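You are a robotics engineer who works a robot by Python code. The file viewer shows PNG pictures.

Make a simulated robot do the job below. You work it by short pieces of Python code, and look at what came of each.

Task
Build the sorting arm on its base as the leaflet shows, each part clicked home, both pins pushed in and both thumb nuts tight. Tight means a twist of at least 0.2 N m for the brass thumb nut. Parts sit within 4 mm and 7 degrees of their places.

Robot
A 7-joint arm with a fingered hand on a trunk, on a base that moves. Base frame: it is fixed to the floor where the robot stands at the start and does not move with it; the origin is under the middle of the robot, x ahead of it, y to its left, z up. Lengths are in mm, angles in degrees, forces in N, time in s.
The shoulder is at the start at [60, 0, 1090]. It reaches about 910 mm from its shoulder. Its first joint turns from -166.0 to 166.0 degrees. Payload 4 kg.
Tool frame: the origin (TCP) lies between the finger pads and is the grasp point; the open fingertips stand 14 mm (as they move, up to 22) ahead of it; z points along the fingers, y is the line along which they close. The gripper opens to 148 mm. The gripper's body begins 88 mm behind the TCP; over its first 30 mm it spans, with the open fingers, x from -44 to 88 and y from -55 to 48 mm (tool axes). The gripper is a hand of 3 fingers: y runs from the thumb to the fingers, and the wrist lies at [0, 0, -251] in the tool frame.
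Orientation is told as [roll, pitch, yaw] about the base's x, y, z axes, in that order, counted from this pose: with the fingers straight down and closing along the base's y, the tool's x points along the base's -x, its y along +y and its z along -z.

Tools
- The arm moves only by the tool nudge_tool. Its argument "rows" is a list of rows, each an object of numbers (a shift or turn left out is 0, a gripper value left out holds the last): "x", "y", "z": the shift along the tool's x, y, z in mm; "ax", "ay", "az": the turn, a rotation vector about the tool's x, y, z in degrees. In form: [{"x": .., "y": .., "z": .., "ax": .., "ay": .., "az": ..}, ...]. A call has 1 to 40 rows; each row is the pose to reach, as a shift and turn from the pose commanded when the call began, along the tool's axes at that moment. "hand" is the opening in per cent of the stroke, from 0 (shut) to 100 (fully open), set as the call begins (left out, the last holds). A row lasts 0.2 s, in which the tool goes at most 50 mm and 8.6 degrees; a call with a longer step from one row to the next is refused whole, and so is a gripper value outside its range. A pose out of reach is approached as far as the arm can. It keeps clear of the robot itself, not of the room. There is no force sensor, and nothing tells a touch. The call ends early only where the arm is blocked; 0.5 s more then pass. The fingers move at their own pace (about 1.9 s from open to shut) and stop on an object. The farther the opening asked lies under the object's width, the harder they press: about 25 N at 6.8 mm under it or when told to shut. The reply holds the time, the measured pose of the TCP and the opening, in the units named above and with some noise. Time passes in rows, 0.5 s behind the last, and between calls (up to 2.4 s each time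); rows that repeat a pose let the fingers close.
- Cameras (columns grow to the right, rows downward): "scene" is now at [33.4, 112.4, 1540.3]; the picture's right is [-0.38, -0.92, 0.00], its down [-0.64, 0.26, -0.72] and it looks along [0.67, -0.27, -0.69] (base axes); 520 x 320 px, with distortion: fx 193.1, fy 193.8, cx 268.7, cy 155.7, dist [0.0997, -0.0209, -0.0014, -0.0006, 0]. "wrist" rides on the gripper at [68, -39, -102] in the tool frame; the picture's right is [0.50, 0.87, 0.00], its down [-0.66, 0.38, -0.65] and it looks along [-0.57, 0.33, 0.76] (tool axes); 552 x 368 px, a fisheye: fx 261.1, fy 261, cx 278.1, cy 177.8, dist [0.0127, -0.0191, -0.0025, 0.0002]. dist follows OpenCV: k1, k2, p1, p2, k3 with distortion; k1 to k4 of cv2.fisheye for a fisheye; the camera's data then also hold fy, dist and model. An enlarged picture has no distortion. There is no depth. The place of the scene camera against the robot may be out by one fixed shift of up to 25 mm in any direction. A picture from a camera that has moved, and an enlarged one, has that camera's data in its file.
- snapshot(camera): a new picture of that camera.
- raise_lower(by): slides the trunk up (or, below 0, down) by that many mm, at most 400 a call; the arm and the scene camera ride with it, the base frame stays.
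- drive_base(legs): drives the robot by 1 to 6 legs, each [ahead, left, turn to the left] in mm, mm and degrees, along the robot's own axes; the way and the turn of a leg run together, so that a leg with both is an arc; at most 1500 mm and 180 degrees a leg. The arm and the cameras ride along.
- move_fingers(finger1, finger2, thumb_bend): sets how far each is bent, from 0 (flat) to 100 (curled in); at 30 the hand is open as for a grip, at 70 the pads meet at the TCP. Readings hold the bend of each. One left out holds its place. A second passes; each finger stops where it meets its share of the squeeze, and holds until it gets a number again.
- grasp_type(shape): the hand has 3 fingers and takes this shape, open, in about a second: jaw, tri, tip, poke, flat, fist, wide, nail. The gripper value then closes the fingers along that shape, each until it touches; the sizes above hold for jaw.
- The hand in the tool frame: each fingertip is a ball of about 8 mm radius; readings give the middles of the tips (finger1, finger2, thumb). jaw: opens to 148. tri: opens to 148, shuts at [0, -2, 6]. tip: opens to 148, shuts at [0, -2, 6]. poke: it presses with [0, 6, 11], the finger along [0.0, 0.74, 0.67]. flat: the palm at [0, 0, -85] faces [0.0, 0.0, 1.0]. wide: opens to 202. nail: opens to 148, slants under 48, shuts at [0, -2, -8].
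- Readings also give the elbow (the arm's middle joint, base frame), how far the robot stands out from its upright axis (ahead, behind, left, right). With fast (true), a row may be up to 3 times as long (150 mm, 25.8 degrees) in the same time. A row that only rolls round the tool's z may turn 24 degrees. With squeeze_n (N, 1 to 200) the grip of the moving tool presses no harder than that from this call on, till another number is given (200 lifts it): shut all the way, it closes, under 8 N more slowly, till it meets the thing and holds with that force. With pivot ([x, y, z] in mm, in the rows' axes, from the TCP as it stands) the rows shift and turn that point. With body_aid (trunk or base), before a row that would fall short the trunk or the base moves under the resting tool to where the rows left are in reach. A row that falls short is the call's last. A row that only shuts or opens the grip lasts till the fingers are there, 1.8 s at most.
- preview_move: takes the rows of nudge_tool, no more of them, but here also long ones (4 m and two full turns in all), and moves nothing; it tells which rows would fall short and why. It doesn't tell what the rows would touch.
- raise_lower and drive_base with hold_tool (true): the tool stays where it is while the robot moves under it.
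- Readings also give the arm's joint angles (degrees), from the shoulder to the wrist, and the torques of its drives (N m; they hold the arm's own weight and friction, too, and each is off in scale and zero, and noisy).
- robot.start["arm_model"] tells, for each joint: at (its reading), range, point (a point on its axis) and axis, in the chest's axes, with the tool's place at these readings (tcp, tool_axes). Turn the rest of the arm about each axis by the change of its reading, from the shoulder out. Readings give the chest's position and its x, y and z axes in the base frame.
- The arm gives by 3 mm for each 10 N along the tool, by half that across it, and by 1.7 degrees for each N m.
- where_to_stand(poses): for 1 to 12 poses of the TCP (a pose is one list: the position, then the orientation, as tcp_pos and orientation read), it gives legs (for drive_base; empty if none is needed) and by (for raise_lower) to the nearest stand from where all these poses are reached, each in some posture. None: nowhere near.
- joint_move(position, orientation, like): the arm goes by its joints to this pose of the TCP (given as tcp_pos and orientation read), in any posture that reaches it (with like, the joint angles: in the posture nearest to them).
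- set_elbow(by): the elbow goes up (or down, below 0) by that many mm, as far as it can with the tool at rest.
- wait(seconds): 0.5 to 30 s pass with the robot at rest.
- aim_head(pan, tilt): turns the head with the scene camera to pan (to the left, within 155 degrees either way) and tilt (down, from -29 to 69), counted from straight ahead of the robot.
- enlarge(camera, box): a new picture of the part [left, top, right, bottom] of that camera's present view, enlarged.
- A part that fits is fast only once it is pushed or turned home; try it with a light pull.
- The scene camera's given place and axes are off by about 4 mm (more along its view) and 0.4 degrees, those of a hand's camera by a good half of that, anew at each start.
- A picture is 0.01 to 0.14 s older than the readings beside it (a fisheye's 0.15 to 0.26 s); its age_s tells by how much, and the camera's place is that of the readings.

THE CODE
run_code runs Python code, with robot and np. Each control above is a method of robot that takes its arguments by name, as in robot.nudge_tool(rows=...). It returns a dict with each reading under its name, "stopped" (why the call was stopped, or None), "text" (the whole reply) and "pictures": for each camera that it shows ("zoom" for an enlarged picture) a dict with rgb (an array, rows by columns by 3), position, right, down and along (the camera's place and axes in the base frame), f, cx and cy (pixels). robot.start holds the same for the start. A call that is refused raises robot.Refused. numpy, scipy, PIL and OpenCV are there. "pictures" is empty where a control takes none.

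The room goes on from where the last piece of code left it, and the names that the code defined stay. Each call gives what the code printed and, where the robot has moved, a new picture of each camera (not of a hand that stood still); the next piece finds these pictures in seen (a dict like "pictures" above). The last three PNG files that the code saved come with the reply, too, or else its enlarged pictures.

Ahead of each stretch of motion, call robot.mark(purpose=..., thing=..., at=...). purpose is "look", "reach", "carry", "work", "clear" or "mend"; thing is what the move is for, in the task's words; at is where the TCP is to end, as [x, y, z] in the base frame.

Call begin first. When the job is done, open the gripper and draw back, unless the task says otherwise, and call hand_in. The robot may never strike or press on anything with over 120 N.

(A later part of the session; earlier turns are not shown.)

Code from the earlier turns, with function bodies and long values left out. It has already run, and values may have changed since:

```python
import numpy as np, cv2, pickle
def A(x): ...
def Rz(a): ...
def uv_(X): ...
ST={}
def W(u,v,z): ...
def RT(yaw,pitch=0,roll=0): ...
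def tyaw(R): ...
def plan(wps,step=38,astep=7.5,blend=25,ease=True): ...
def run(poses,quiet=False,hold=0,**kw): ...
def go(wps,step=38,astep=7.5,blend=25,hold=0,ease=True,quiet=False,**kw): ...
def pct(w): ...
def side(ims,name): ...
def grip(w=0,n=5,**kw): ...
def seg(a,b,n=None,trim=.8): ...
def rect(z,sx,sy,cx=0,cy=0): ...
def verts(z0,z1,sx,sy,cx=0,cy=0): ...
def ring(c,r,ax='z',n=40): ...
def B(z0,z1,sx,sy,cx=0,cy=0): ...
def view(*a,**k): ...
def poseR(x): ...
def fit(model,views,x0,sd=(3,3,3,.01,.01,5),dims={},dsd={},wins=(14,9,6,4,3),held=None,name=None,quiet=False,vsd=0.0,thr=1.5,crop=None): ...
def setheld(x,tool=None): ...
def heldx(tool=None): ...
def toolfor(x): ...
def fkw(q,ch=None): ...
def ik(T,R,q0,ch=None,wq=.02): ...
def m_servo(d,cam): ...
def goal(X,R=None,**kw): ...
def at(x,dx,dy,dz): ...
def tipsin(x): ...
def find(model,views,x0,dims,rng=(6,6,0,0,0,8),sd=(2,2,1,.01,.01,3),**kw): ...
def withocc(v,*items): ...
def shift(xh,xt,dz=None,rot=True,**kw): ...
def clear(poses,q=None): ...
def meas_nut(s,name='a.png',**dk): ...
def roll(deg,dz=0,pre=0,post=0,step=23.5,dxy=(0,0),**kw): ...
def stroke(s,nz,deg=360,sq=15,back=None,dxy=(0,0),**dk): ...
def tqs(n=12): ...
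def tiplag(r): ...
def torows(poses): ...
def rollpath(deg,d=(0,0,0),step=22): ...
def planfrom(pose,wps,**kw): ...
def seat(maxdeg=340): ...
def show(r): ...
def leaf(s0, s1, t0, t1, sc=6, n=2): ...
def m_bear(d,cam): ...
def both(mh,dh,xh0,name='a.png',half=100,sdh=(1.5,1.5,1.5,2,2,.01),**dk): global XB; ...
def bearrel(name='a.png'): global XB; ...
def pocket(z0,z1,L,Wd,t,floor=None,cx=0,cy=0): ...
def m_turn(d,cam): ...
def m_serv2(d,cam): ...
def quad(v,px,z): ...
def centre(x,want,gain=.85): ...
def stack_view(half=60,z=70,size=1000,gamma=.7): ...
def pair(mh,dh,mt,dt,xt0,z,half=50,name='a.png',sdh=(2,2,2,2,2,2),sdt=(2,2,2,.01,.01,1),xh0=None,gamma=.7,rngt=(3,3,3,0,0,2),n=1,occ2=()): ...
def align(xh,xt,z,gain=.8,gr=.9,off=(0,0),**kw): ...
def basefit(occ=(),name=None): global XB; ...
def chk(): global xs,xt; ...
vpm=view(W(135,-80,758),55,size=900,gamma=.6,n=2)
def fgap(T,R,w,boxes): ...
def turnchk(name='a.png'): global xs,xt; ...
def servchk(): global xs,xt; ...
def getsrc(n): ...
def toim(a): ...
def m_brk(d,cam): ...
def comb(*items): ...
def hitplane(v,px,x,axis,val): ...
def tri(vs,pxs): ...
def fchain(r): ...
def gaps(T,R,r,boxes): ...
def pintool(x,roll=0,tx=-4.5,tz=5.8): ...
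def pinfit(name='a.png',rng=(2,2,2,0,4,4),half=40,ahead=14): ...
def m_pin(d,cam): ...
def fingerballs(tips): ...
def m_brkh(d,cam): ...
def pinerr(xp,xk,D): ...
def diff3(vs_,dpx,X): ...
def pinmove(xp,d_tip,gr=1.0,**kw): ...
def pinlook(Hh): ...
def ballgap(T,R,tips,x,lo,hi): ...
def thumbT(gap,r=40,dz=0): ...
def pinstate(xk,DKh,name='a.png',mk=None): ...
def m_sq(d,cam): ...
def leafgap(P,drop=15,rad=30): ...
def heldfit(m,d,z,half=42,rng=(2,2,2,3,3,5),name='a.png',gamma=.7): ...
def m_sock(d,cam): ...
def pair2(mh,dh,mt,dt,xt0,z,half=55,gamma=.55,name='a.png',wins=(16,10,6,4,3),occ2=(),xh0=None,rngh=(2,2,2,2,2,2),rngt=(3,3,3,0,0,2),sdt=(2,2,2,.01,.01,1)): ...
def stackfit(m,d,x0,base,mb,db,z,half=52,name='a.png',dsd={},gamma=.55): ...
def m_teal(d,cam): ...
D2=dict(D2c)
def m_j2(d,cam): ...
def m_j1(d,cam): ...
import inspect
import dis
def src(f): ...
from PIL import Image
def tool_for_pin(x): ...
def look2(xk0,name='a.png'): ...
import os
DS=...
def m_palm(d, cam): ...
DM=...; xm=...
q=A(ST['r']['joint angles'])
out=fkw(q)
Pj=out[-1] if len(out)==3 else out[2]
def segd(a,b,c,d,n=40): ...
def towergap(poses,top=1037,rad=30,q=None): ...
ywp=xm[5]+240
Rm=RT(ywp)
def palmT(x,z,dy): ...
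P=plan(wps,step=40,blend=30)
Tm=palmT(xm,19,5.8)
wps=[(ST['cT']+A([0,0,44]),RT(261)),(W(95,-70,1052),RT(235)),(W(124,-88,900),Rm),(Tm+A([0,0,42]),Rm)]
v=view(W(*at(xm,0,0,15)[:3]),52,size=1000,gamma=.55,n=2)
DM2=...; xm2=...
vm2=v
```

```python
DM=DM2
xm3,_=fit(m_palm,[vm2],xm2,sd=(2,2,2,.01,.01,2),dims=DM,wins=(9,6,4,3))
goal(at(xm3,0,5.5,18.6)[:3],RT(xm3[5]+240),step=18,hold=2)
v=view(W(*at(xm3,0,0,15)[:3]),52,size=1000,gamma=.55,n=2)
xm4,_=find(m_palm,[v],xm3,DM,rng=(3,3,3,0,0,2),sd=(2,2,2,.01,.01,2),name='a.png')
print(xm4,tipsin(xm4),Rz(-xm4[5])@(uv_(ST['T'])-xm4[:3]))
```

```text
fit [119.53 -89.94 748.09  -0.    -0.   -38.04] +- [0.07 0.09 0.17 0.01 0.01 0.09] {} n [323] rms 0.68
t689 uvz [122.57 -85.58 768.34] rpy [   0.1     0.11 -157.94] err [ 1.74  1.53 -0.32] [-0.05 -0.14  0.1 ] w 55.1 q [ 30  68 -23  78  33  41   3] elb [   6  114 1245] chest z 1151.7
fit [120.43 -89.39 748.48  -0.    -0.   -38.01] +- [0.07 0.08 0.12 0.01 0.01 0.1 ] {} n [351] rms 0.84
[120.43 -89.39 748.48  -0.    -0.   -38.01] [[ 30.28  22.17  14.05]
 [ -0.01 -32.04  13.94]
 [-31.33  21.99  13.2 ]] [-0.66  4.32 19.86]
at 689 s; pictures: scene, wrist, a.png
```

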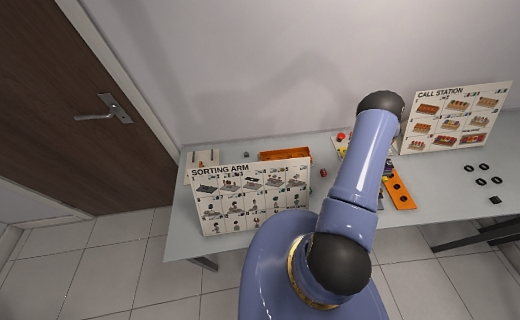

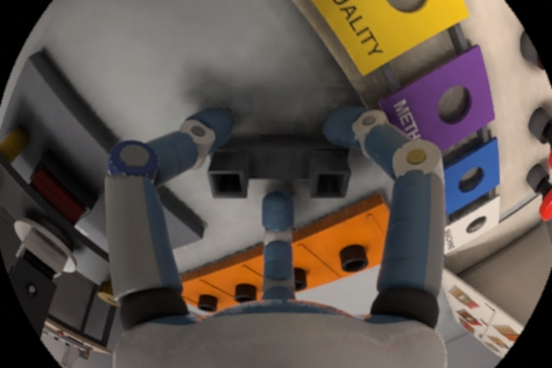

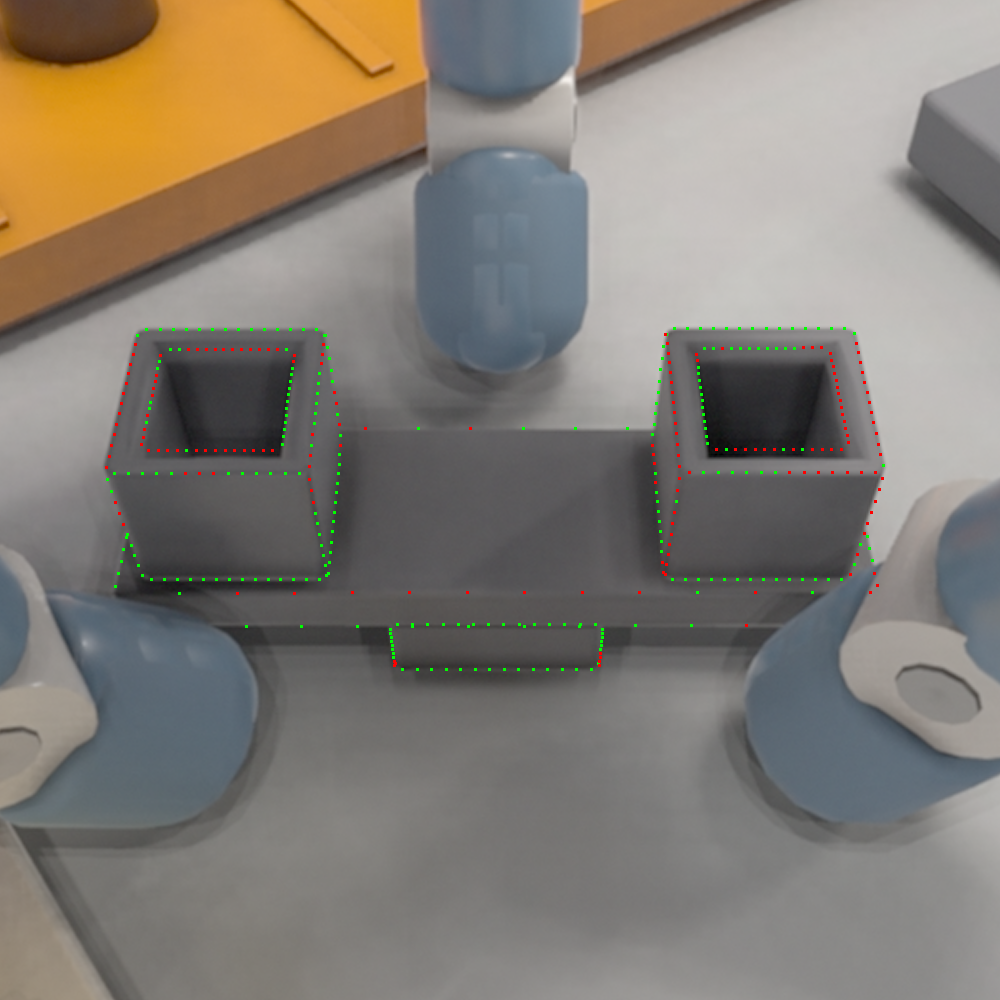

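```python
Mm=poseR(xm4)
go([(ST['cT']+Mm@A([0.5,1.2,-2.0]),ST['cR'])],step=3,hold=0)
grip(25,5,squeeze_n=18)
v=view(W(*at(xm4,0,0,15)[:3]),52,size=1000,gamma=.55,n=2)
xm5,_=find(m_palm,[v],xm4,DM,rng=(3,3,3,4,2,2),sd=(2,2,2,3,2,2),name='a.png')
print(xm5,tipsin(xm5),Rz(-xm5[5])@(uv_(ST['T'])-xm5[:3])); setheld(xm5)
```

```text
t689 uvz [124.4  -84.5  765.58] rpy [   0.04    0.04 -157.97] err [ 2.44  1.96 -1.08] [-0.02 -0.05  0.07] w 55.1 q [ 30  68 -22  77  33  41   3] elb [  10  119 1244] chest z 1151.7
t691 uvz [124.14 -84.77 765.59] rpy [   0.07    0.04 -157.97] err [ 2.18  1.7  -1.06] [-0.05 -0.06  0.07] w 27.3 q [ 30  68 -22  77  33  40   3] elb [  10  119 1244] chest z 1151.7
   tips [[13.9, 5.0, 2.2], [-21.1, 13.2, 6.3], [-0.1, -17.0, 3.8]] [68.0, 61.0, 63.0]
fit [119.38 -91.61 747.96   2.89  -1.59 -36.93] +- [0.16 0.18 0.17 0.28 0.26 0.25] {} n [192] rms 0.71
[119.38 -91.61 747.96   2.89  -1.59 -36.93] [[ 11.04  18.51  14.51]
 [  0.03 -15.88  12.25]
 [-15.01  17.78  12.7 ]] [-0.3   8.33 17.63]
held [-7.    4.54 17.63]
at 691 s; pictures: scene, wrist, a.png
```

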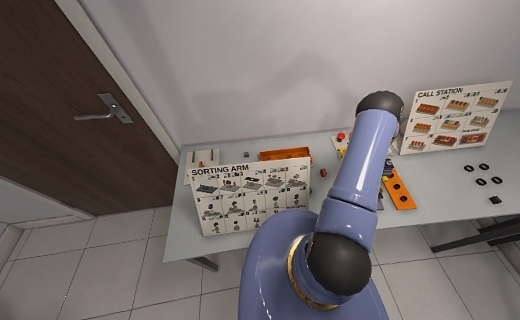

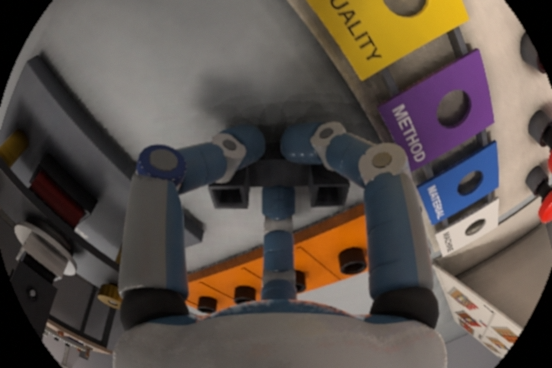

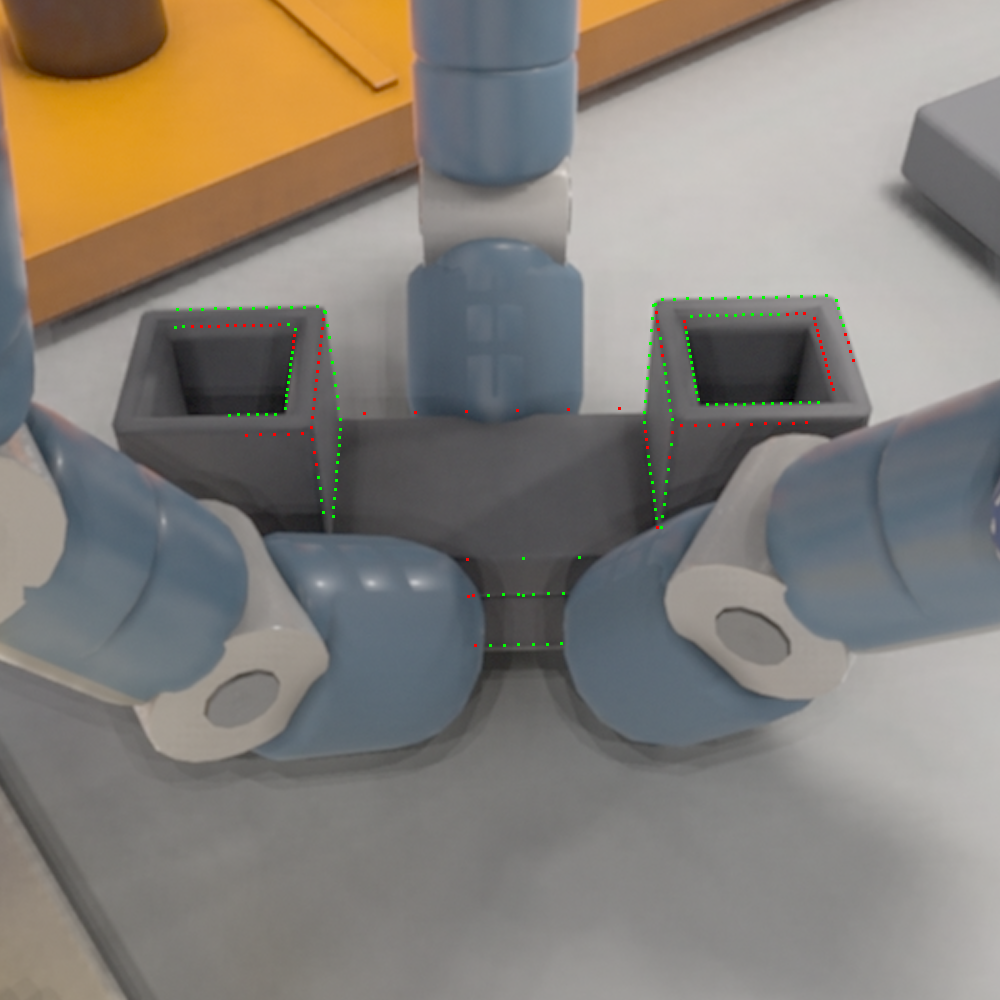

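```python
r=robot.snapshot(camera='wrist'); print(r.get('fingertips'),r.get('bend'),r.get('clock'),r.get('grip_width'))
v=view(W(*at(xm4,0,0,15)[:3]),52,size=1000,gamma=.55,n=2)
xm6,_=fit(m_palm,[v],xm5,sd=(2,2,2,3,2,2),dims=DM,wins=(14,9,6,4,3),name='a.png'); print(v['tips'])
```

```text
None None None None
fit [119.41 -91.59 747.99   2.88  -1.62 -36.91] +- [0.16 0.18 0.17 0.28 0.26 0.25] {} n [191] rms 0.71
[[ 13.9   5.    2.2]
 [-21.1  13.2   6.3]
 [ -0.1 -17.    3.8]]
at 691 s; pictures: a.png
```

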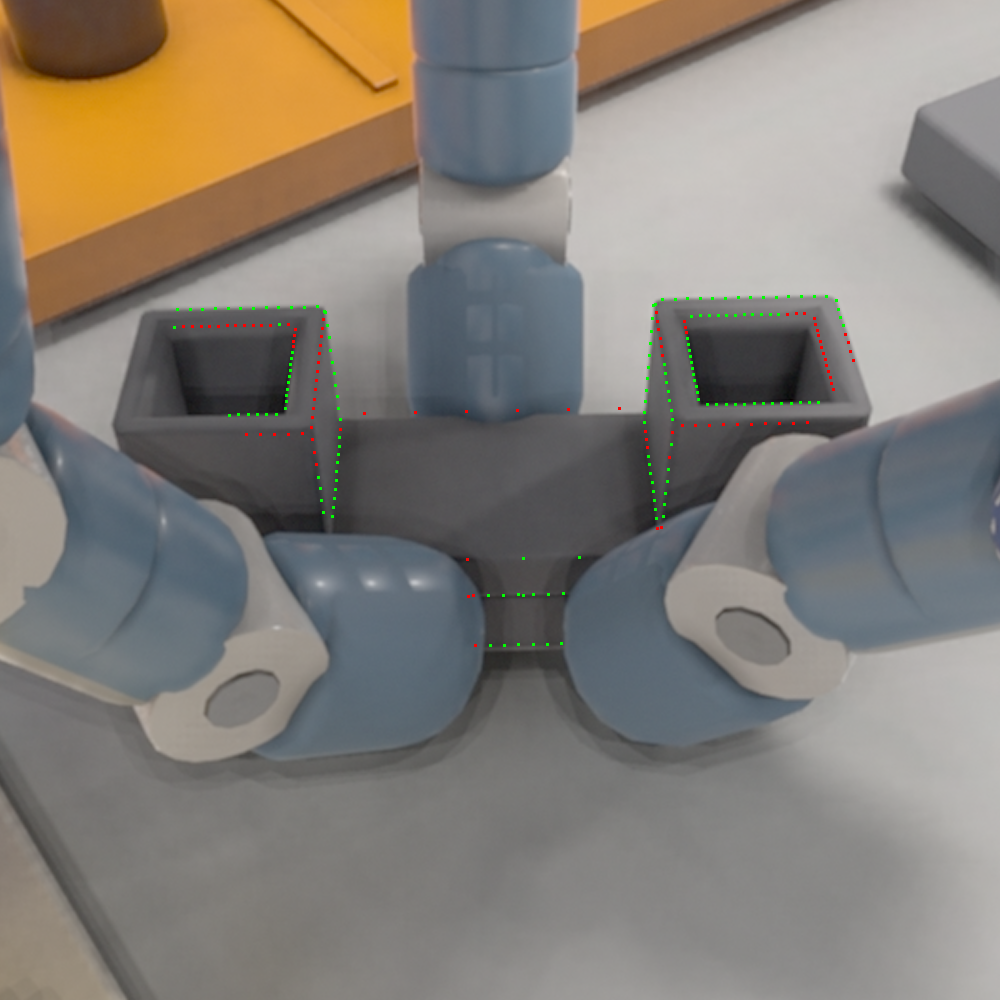

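```python
xpu0=A([-14.4,-12.1,998.2,0,0,-8.8])
xt=np.r_[at(xpu0,0,0,27+10.8+9)[:3],0,0,xpu0[5]-90]
Tg,Rg=toolfor(xt); print(uv_(Tg),tyaw(Rg))
wps=[(ST['cT']+A([0,0,60]),ST['cR']),(W(122,-86,920),RT(195)),(W(98,-70,1062),RT(170)),(Tg+A([18,-12,14]),Rg),(Tg+A([-1,-0.5,0]),Rg)]
P=plan(wps,step=38,blend=28); print(len(P)); clear(P); towergap(P[:9])
robot.mark(purpose='carry',thing='palm',at=(Tg-A([0,0,17])).tolist())
run(P,hold=2)
print(ST['r']['fingertips'])
m_pur=lambda d,cam: comb((m_servo,DS,(0,0,0)),(m_brkh,D2,(0,0,-35.6)))(d,cam)
try:
    m_pur({},A([100,100,100.]))
except Exception as e: print('comb',e)
v=view(W(*at(xpu0,0,0,42)[:3]),58,size=1000,gamma=.55,n=2)
xh,_=find(m_palm,[v],heldx(),DM,rng=(2,2,2,3,3,3),sd=(3,3,3,3,3,3),name='a.png'); print(xh,tipsin(xh))
```

```text
[  -5.12  -13.09 1062.13] [  2.15  -2.51 140.08]
15
gaps {'fore': 199, 'upper': 201, 'hand': 239, 'fing': 202, 'cam': 248} q end [  1.  24. -56. 110.  20.  60.  64.]
tower {'fore': 45, 'hand': 65, 'fing': 46, 'cam': 140} q [ 17.  38. -41.  85.  26.  67.  36.]
t695 uvz [  -3.72  -13.05 1062.29] rpy [  2.05  -2.24 139.98] err [2.35 0.64 0.16] [-0.1  -0.27 -0.11] w 26.8 q [  0  25 -58 109  22  61  62] elb [-106  256 1447] chest z 1151.7
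[[13.4, 3.9, 1.4], [-22.6, 11.8, 5.9], [0.2, -16.1, 3.6]]
fit [ -12.08  -11.78 1045.31   -0.89   -2.25  -97.49] +- [0.22 0.11 0.17 0.23 0.34 0.27] {} n [183] rms 0.75
[ -12.08  -11.78 1045.31   -0.89   -2.25  -97.49] [[ 10.82  18.18  14.36]
 [ -1.84 -16.7   13.11]
 [-13.15  17.57  12.23]]
at 695 s; pictures: scene, wrist, a.png
```

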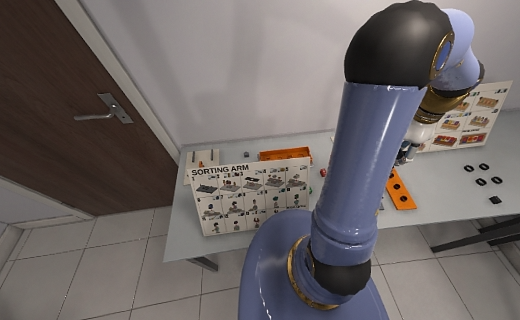

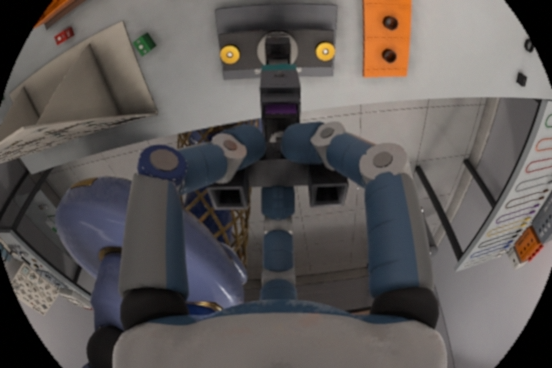

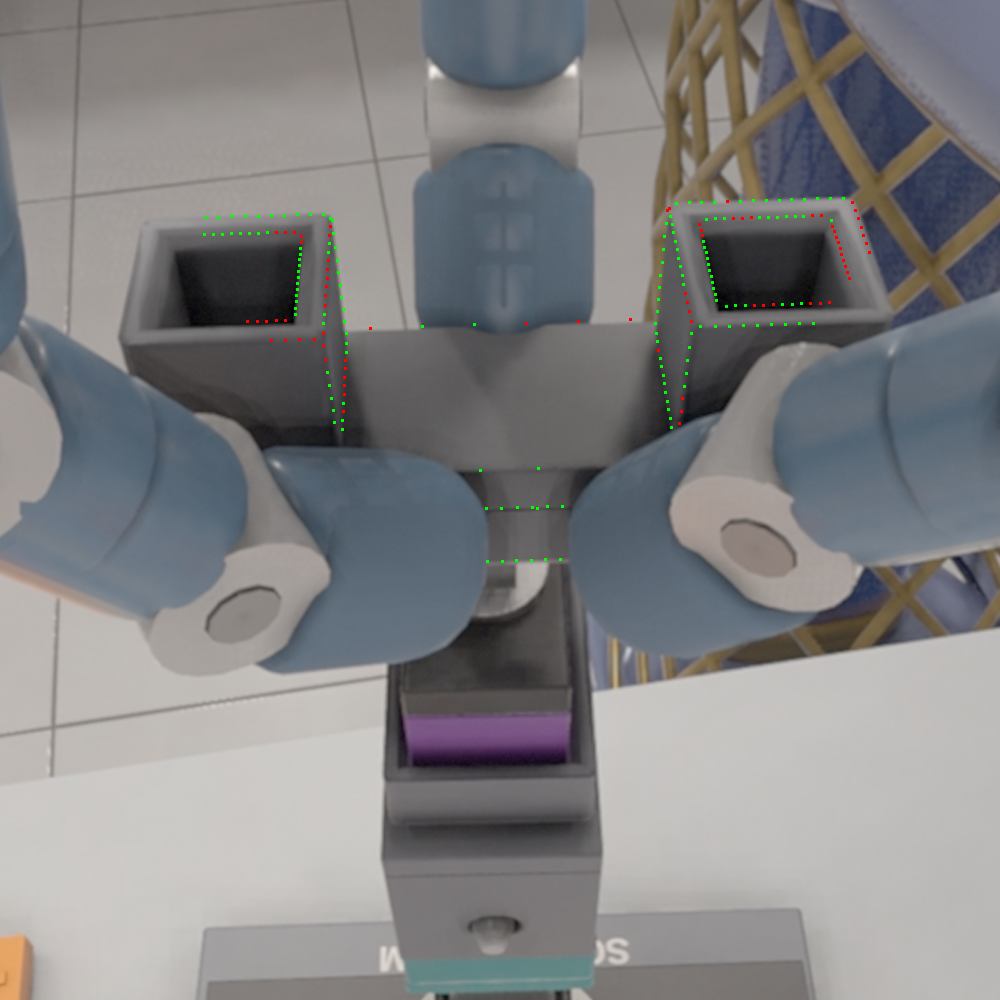

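```python
def m_palmv(d,cam):
    z1=d['hh']; z2=z1+d['tb']; z3=z2+d['hs']; S=d['S']; c=d['c']; w=d['W']/2
    E=[]; occ=[B(z1,z2,d['L'],d['W']),B(0,z1,d['HL'],d['HW'])]
    for s in (-1,1):
        e,o=pocket(z2,z3,S,S,d['t'],None,s*c,0); occ+=o
        E+=rect(z3,S,S,s*c,0)
        E+=[seg((s*(c-S/2),-S/2,z2),(s*(c-S/2),-S/2,z3)),seg((s*(c-S/2),-S/2,z2),(s*(c-S/2),3,z2)),seg((s*(c-S/2),S/2,z2+5),(s*(c-S/2),S/2,z3))]
    E+=[seg((-16,-w,z2),(-8,-w,z2),n=8),seg((8,-w,z2),(16,-w,z2),n=8)]+[seg((-5,w,z),(2,w,z),n=10) for z in (0,z1,z2)]
    return E,occ
E0,_=m_palm(DM,A([100,100,100.])); print(type(E0),type(E0[0]),type(seg((0,0,0),(1,1,1))))
vs=view(W(*at(xpu0,0,0,45)[:3]),55,cam='scene',size=900,gamma=.55,n=3,name='b.png')
```

```text
<class 'list'> <class 'tuple'> <class 'tuple'>
at 695 s; pictures: b.png
```

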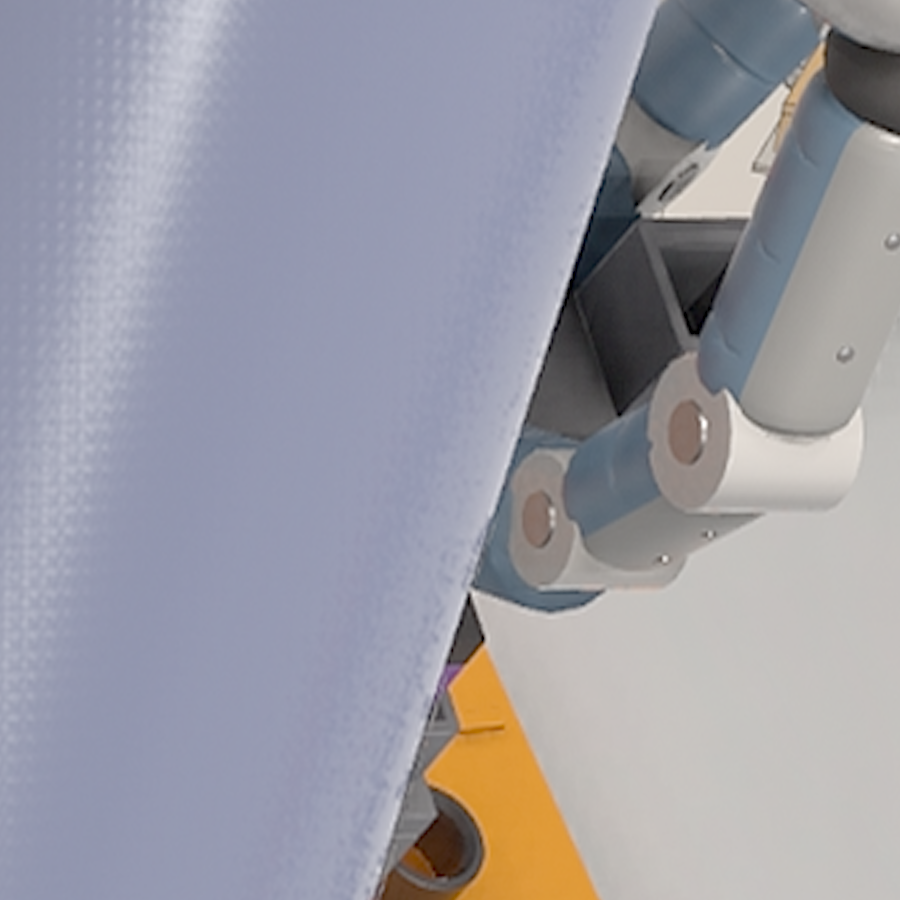

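```python
def m_tow(d,cam):
    # purple servo (origin) with the bracket under it, seen from the back: visible edges only
    L,Wd,H=DS['L'],DS['W'],DS['H']
    e1,o1=m_servo(DS,cam); 
    e2,o2=comb((m_brkh,D2,(0,0,-35.6)))(d,cam)
    return e1+e2,o1+o2
def palmlook(xt0,z=42,name='a.png',x0=None):
    v=view(W(*at(xt0,0,0,z)[:3]),58,size=1000,gamma=.5,n=2)
    vb=dict(v); vb['tips']=None
    xh,_=find(m_palmv,[vb],heldx() if x0 is None else x0,DM,rng=(2,2,2,2,2,2),sd=(3,3,3,3,3,3),name='b.png')
    vt=withocc(v,(m_palm,DM,xh)) if False else v
    return v,vb,xh
v,vb,xh=palmlook(xpu0)
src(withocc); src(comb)
dis.dis(withocc)
```

```text
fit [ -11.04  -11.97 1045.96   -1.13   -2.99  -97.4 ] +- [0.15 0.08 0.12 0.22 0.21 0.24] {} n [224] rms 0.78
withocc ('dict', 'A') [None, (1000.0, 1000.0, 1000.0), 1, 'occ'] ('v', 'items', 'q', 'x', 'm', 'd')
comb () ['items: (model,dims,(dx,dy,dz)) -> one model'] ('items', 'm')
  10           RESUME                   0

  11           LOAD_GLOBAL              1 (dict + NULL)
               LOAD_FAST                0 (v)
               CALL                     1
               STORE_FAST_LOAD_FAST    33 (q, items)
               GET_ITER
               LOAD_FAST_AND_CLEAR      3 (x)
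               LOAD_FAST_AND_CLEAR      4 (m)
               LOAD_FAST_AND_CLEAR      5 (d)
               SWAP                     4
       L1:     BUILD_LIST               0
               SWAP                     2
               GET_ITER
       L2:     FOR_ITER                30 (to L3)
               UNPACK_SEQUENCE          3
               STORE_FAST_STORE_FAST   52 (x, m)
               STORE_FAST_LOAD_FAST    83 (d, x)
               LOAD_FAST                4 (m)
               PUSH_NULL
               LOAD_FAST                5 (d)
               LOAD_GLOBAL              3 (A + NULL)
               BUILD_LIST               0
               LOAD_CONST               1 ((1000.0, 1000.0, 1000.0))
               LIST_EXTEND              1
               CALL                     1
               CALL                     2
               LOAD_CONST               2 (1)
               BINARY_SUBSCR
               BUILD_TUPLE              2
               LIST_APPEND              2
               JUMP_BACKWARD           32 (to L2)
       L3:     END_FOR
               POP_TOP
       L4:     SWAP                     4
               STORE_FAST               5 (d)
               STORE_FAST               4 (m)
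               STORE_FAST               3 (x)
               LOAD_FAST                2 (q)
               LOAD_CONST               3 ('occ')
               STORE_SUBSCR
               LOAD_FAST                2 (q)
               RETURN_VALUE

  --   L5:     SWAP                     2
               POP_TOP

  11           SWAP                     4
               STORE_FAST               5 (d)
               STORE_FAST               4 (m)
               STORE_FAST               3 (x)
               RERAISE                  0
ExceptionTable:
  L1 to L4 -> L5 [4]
at 695 s; pictures: b.png
```

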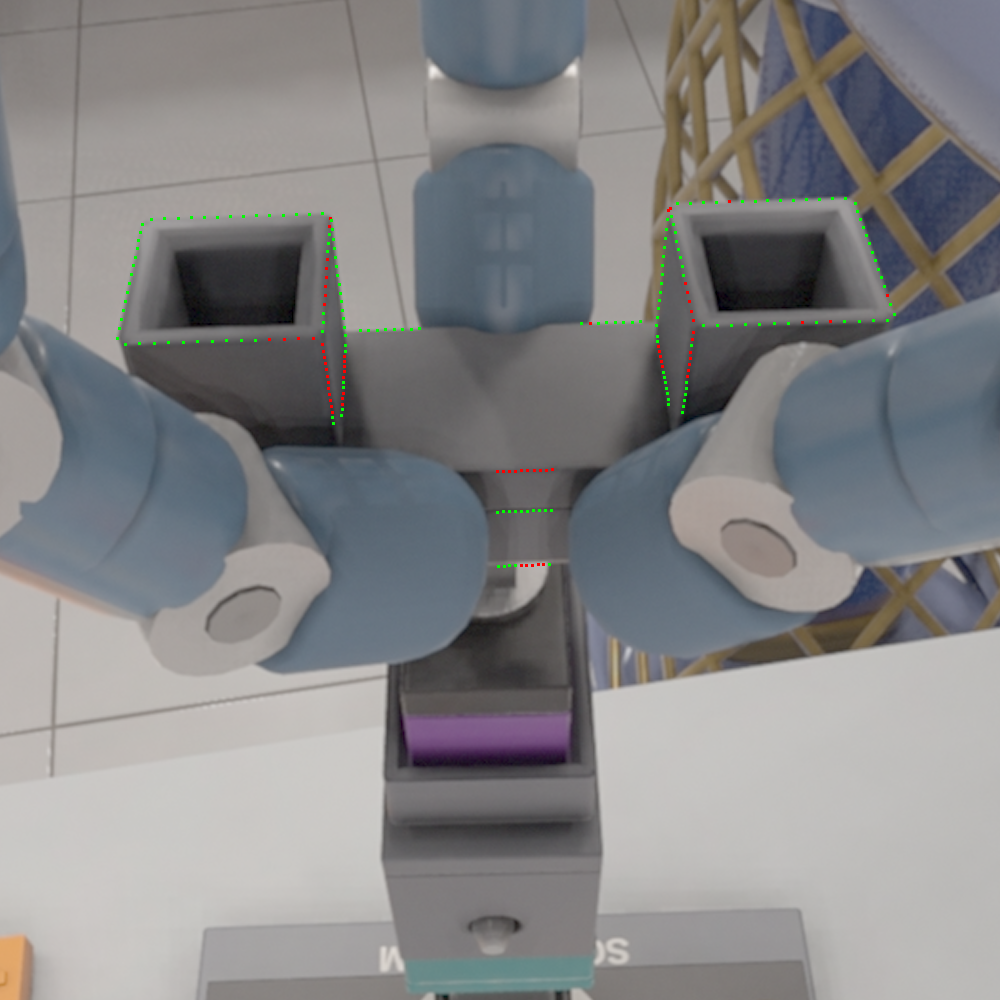

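```python
def m_tow(d,cam):
    L,Wd,H=DS['L'],DS['W'],DS['H']
    e1=rect(H,L,Wd)+rect(DS['b1'],L,Wd)+verts(13,H,L,Wd)+[r for r in [ring((0,0,H+DS['dh']),DS['dr'])]][0:0]
    e1=e1+ring((0,0,H+DS['dh']),DS['dr']) if isinstance(ring((0,0,0),1),list) else e1+[ring((0,0,H+DS['dh']),DS['dr'])]
    o1=m_servo(DS,cam)[1]
    e2,o2=comb((m_sock,D2,(0,0,-35.6)))(d,cam)
    return e1+e2,o1+o2
vt=withocc(v,(xh,m_palm,DM))
xt_,_=find(m_tow,[vt],xpu0,{},rng=(4,3,3,0,0,2),sd=(2,2,1.5,.01,.01,1),name='a.png')
print(xt_, Rz(-xt_[5])@(xh[:3]-xt_[:3]))
```

```text
fit [ -12.97  -14.48 1000.7     0.      0.     -8.74] +- [0.21 0.08 0.41 0.01 0.01 0.23] {} n [190] rms 0.74
[ -12.97  -14.48 1000.7     0.      0.     -8.74] [ 1.52  2.77 45.26]
at 695 s; pictures: a.png
```

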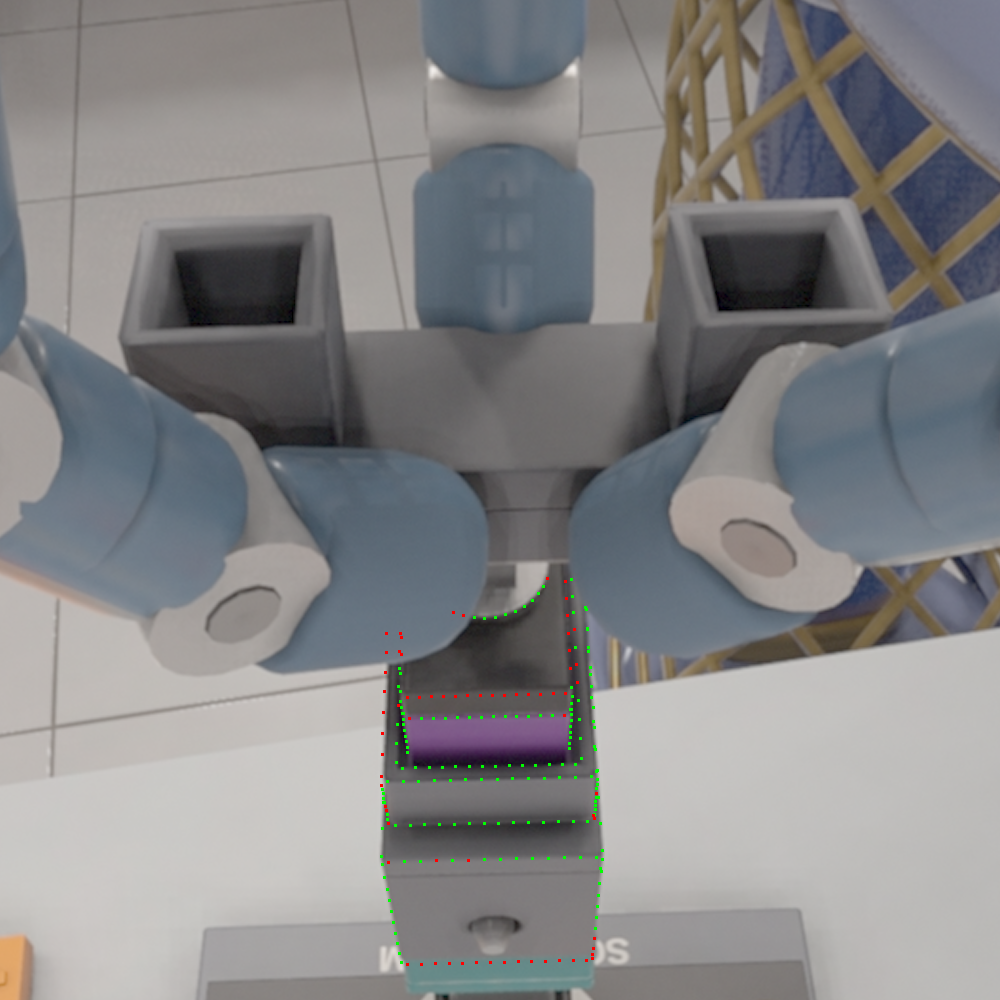

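```python
xh=A([-11.5,-11.9,1045.7,-1.0,-2.7,-97.45]); setheld(xh)
xt0=A([-14.0,-14.35,998.8,0,0,-8.75])
xg=np.r_[at(xt0,0,0,40.3)[:3],0,0,-98.75]
shift(xh,xg,step=3,astep=2,hold=2)
def palmpair(xt0,z=40):
    v=view(W(*at(xt0,0,0,z)[:3]),52,size=1000,gamma=.5,n=2)
    vb=dict(v); vb['tips']=None
    xa,_=find(m_palmv,[vb],heldx(),DM,rng=(2,2,2,2,2,2),sd=(3,3,3,3,3,3),name='b.png')
    xb,_=find(m_palm,[v],heldx(),DM,rng=(2,2,2,2,2,2),sd=(3,3,3,3,3,3))
    xh=(A(xa)+A(xb))/2
    xt,_=find(m_tow,[withocc(v,(xh,m_palm,DM))],xt0,{},rng=(4,3,3,0,0,2),sd=(2,2,1.5,.01,.01,1),name='c.png')
    print('held-target',Rz(-xt[5])@(xh[:3]-xt[:3]),'rot',xh[3],xh[4],xh[5]+90-xt[5],'J',ST['r']['joint torques'],tipsin(xh).round(1).tolist())
    side([Image.open('b.png').resize((900,900)),Image.open('c.png').resize((900,900))],'a.png'); os.remove('b.png'); os.remove('c.png')
    setheld(xh); return xh,xt,v
xh,xt_,v=palmpair(xt0)
```

```text
held [-6.04  3.52 16.98]
t697 uvz [  -7.6   -16.01 1053.52] rpy [  2.96  -4.82 139.04] err [ 0.23  0.6  -1.6 ] [-0.15 -0.4   0.29] w 25.8 q [  2  28 -58 107  22  63  62] elb [ -93  253 1437] chest z 1151.7
fit [ -16.1   -14.26 1036.58    1.6     0.75  -99.99] +- [0.13 0.08 0.11 0.22 0.19 0.24] {} n [229] rms 0.74
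fit [ -16.09  -13.68 1035.93    2.36   -0.96  -98.7 ] +- [0.18 0.1  0.13 0.23 0.3  0.27] {} n [207] rms 0.86
fit [-13.22 -13.54 998.77   0.    -0.    -9.05] +- [0.2  0.08 0.35 0.01 0.01 0.23] {} n [188] rms 0.76
held-target [-2.78 -0.88 37.48] rot 1.981866487669268 -0.10690811595957012 -0.30087075945772845 J [-0.73, -11.69, -2.7, -4.75, -0.07, -0.02, 0.04] [[14.4, 16.7, 12.8], [0.3, -17.1, 12.4], [-16.1, 17.4, 10.7]]
held [-6.27  3.1  18.04]
at 697 s; pictures: scene, wrist, a.png
```

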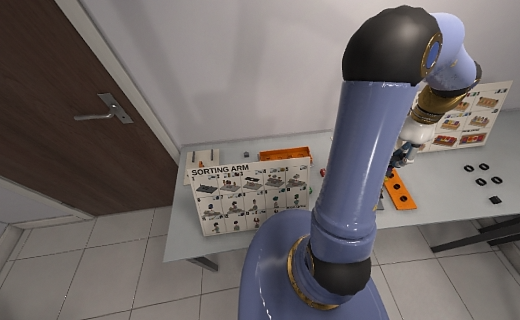

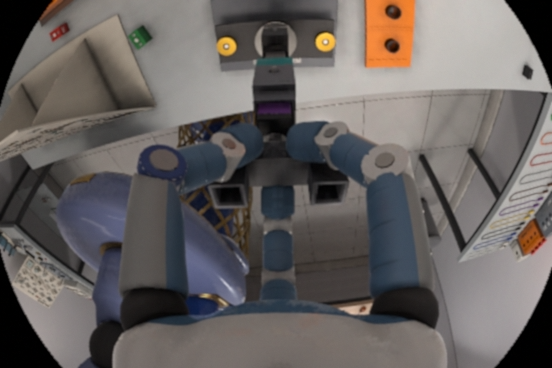

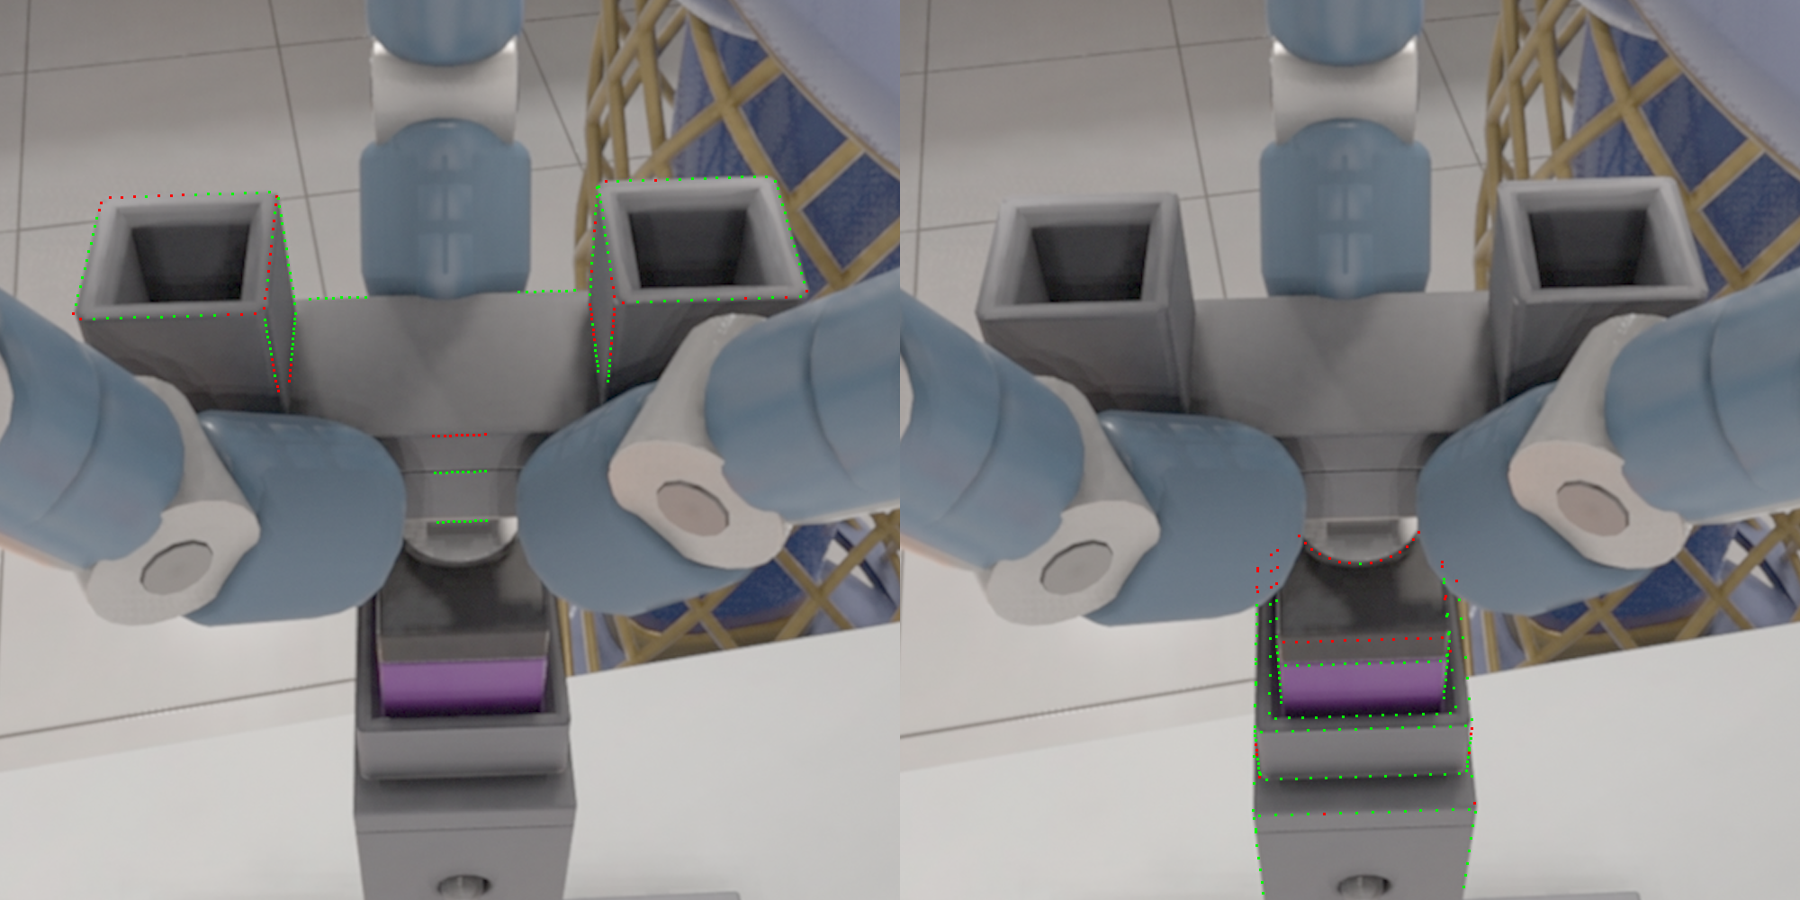

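```python
xh_=xh.copy(); xg=xh.copy(); xg[:3]+=Rz(-9)@A([1.7,0.7,0.3]); xg[3]-=1.3
shift(xh_,xg,step=3,astep=2,hold=2)
xh,xt_,v=palmpair(xt_)
```

```text
t698 uvz [  -4.38  -14.99 1054.71] rpy [  4.06  -4.08 138.53] err [ 1.66  0.81 -0.76] [-0.16 -0.24 -0.13] w 24.8 q [  0  28 -58 108  21  62  64] elb [ -96  255 1441] chest z 1151.7
fit [ -12.64  -13.61 1037.86   -0.54    1.61  -98.74] +- [0.13 0.08 0.11 0.21 0.18 0.22] {} n [230] rms 0.75
fit [ -13.21  -13.34 1037.01   -0.16    1.67  -98.22] +- [0.18 0.11 0.16 0.23 0.26 0.24] {} n [197] rms 0.92
fit [-11.91 -14.09 999.54   0.    -0.    -8.73] +- [0.22 0.1  0.38 0.01 0.01 0.28] {} n [175] rms 0.8
held-target [-1.1   0.45 37.89] rot -0.3501237725039935 1.6429004254805872 0.24565176731662497 J [-0.2, -10.76, -2.45, -5.1, -0.07, 0.0, 0.01] [[13.4, 16.4, 12.5], [-0.0, -17.4, 12.0], [-14.7, 17.6, 11.9]]
held [-6.16  3.26 18.03]
at 698 s; pictures: scene, wrist, a.png
```

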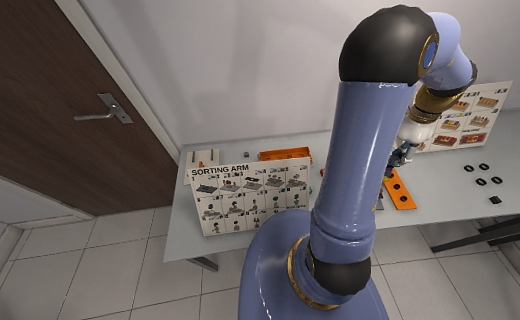

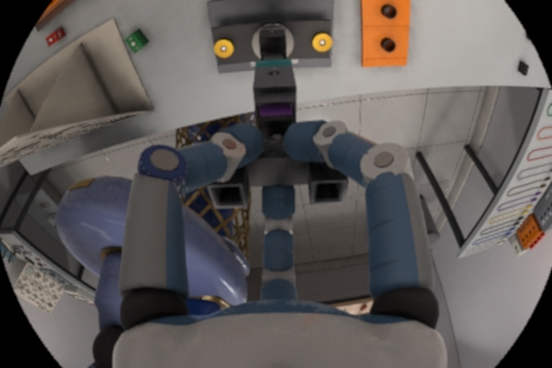

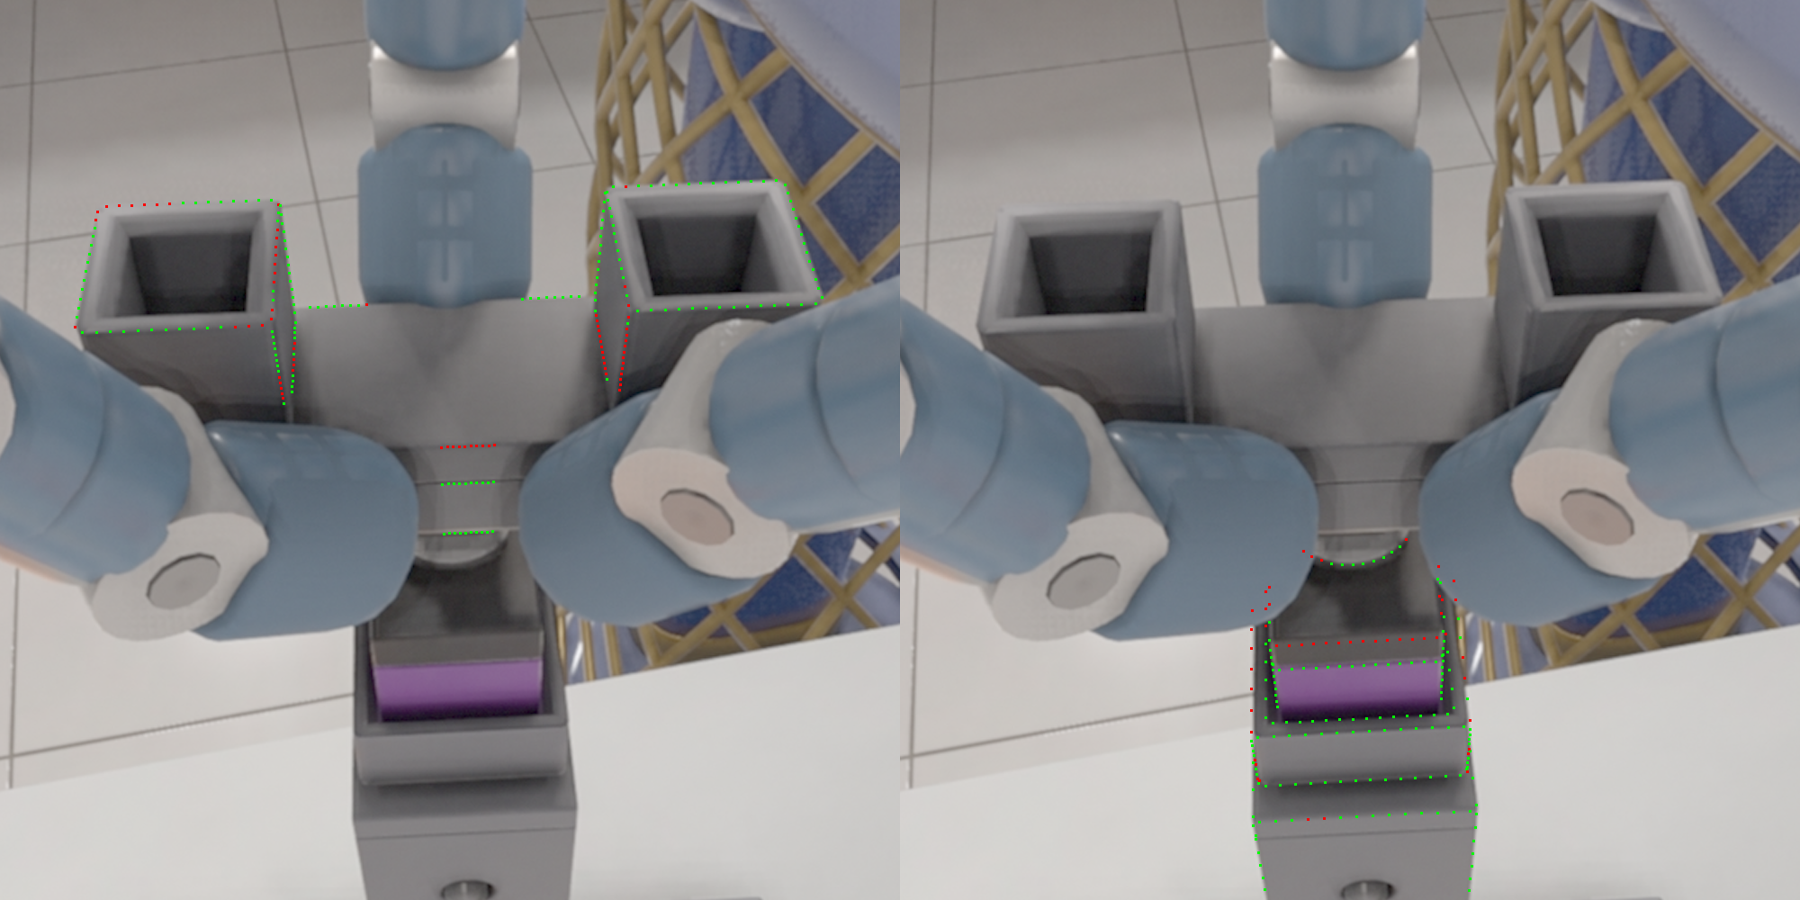

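```python
xh_=xh.copy(); xg=xh.copy(); xg[:3]+=Rz(-9)@A([0.2,-0.3,-5.5]); xg[4]-=1.0
shift(xh_,xg,step=2,astep=2,hold=2)
xh,xt_,v=palmpair(xt_)
```

```text
t700 uvz [  -3.88  -14.3  1048.93] rpy [  3.55  -3.25 138.52] err [ 2.31  1.82 -1.18] [-0.32 -0.2  -0.17] w 26.7 q [  1  28 -58 109  22  60  63] elb [ -96  256 1440] chest z 1151.7
fit [ -11.97  -12.89 1031.89   -0.39    0.88  -98.57] +- [0.13 0.08 0.12 0.23 0.17 0.24] {} n [231] rms 0.7
fit [ -12.22  -13.62 1031.01   -2.46   -0.9   -99.44] +- [0.18 0.11 0.15 0.22 0.28 0.26] {} n [215] rms 0.88
fit [-11.56 -13.65 998.51   0.     0.    -8.89] +- [0.23 0.1  0.4  0.01 0.01 0.29] {} n [153] rms 0.69
held-target [-0.59  0.31 32.94] rot -1.4229336913130344 -0.010072655612507753 -0.11571174168842013 J [-0.25, -11.03, -2.59, -4.97, 0.03, -0.07, 0.01] [[12.9, 18.0, 13.1], [-1.3, -17.6, 13.1], [-15.1, 17.5, 11.9]]
held [-5.85  3.55 18.1 ]
at 700 s; pictures: scene, wrist, a.png
```

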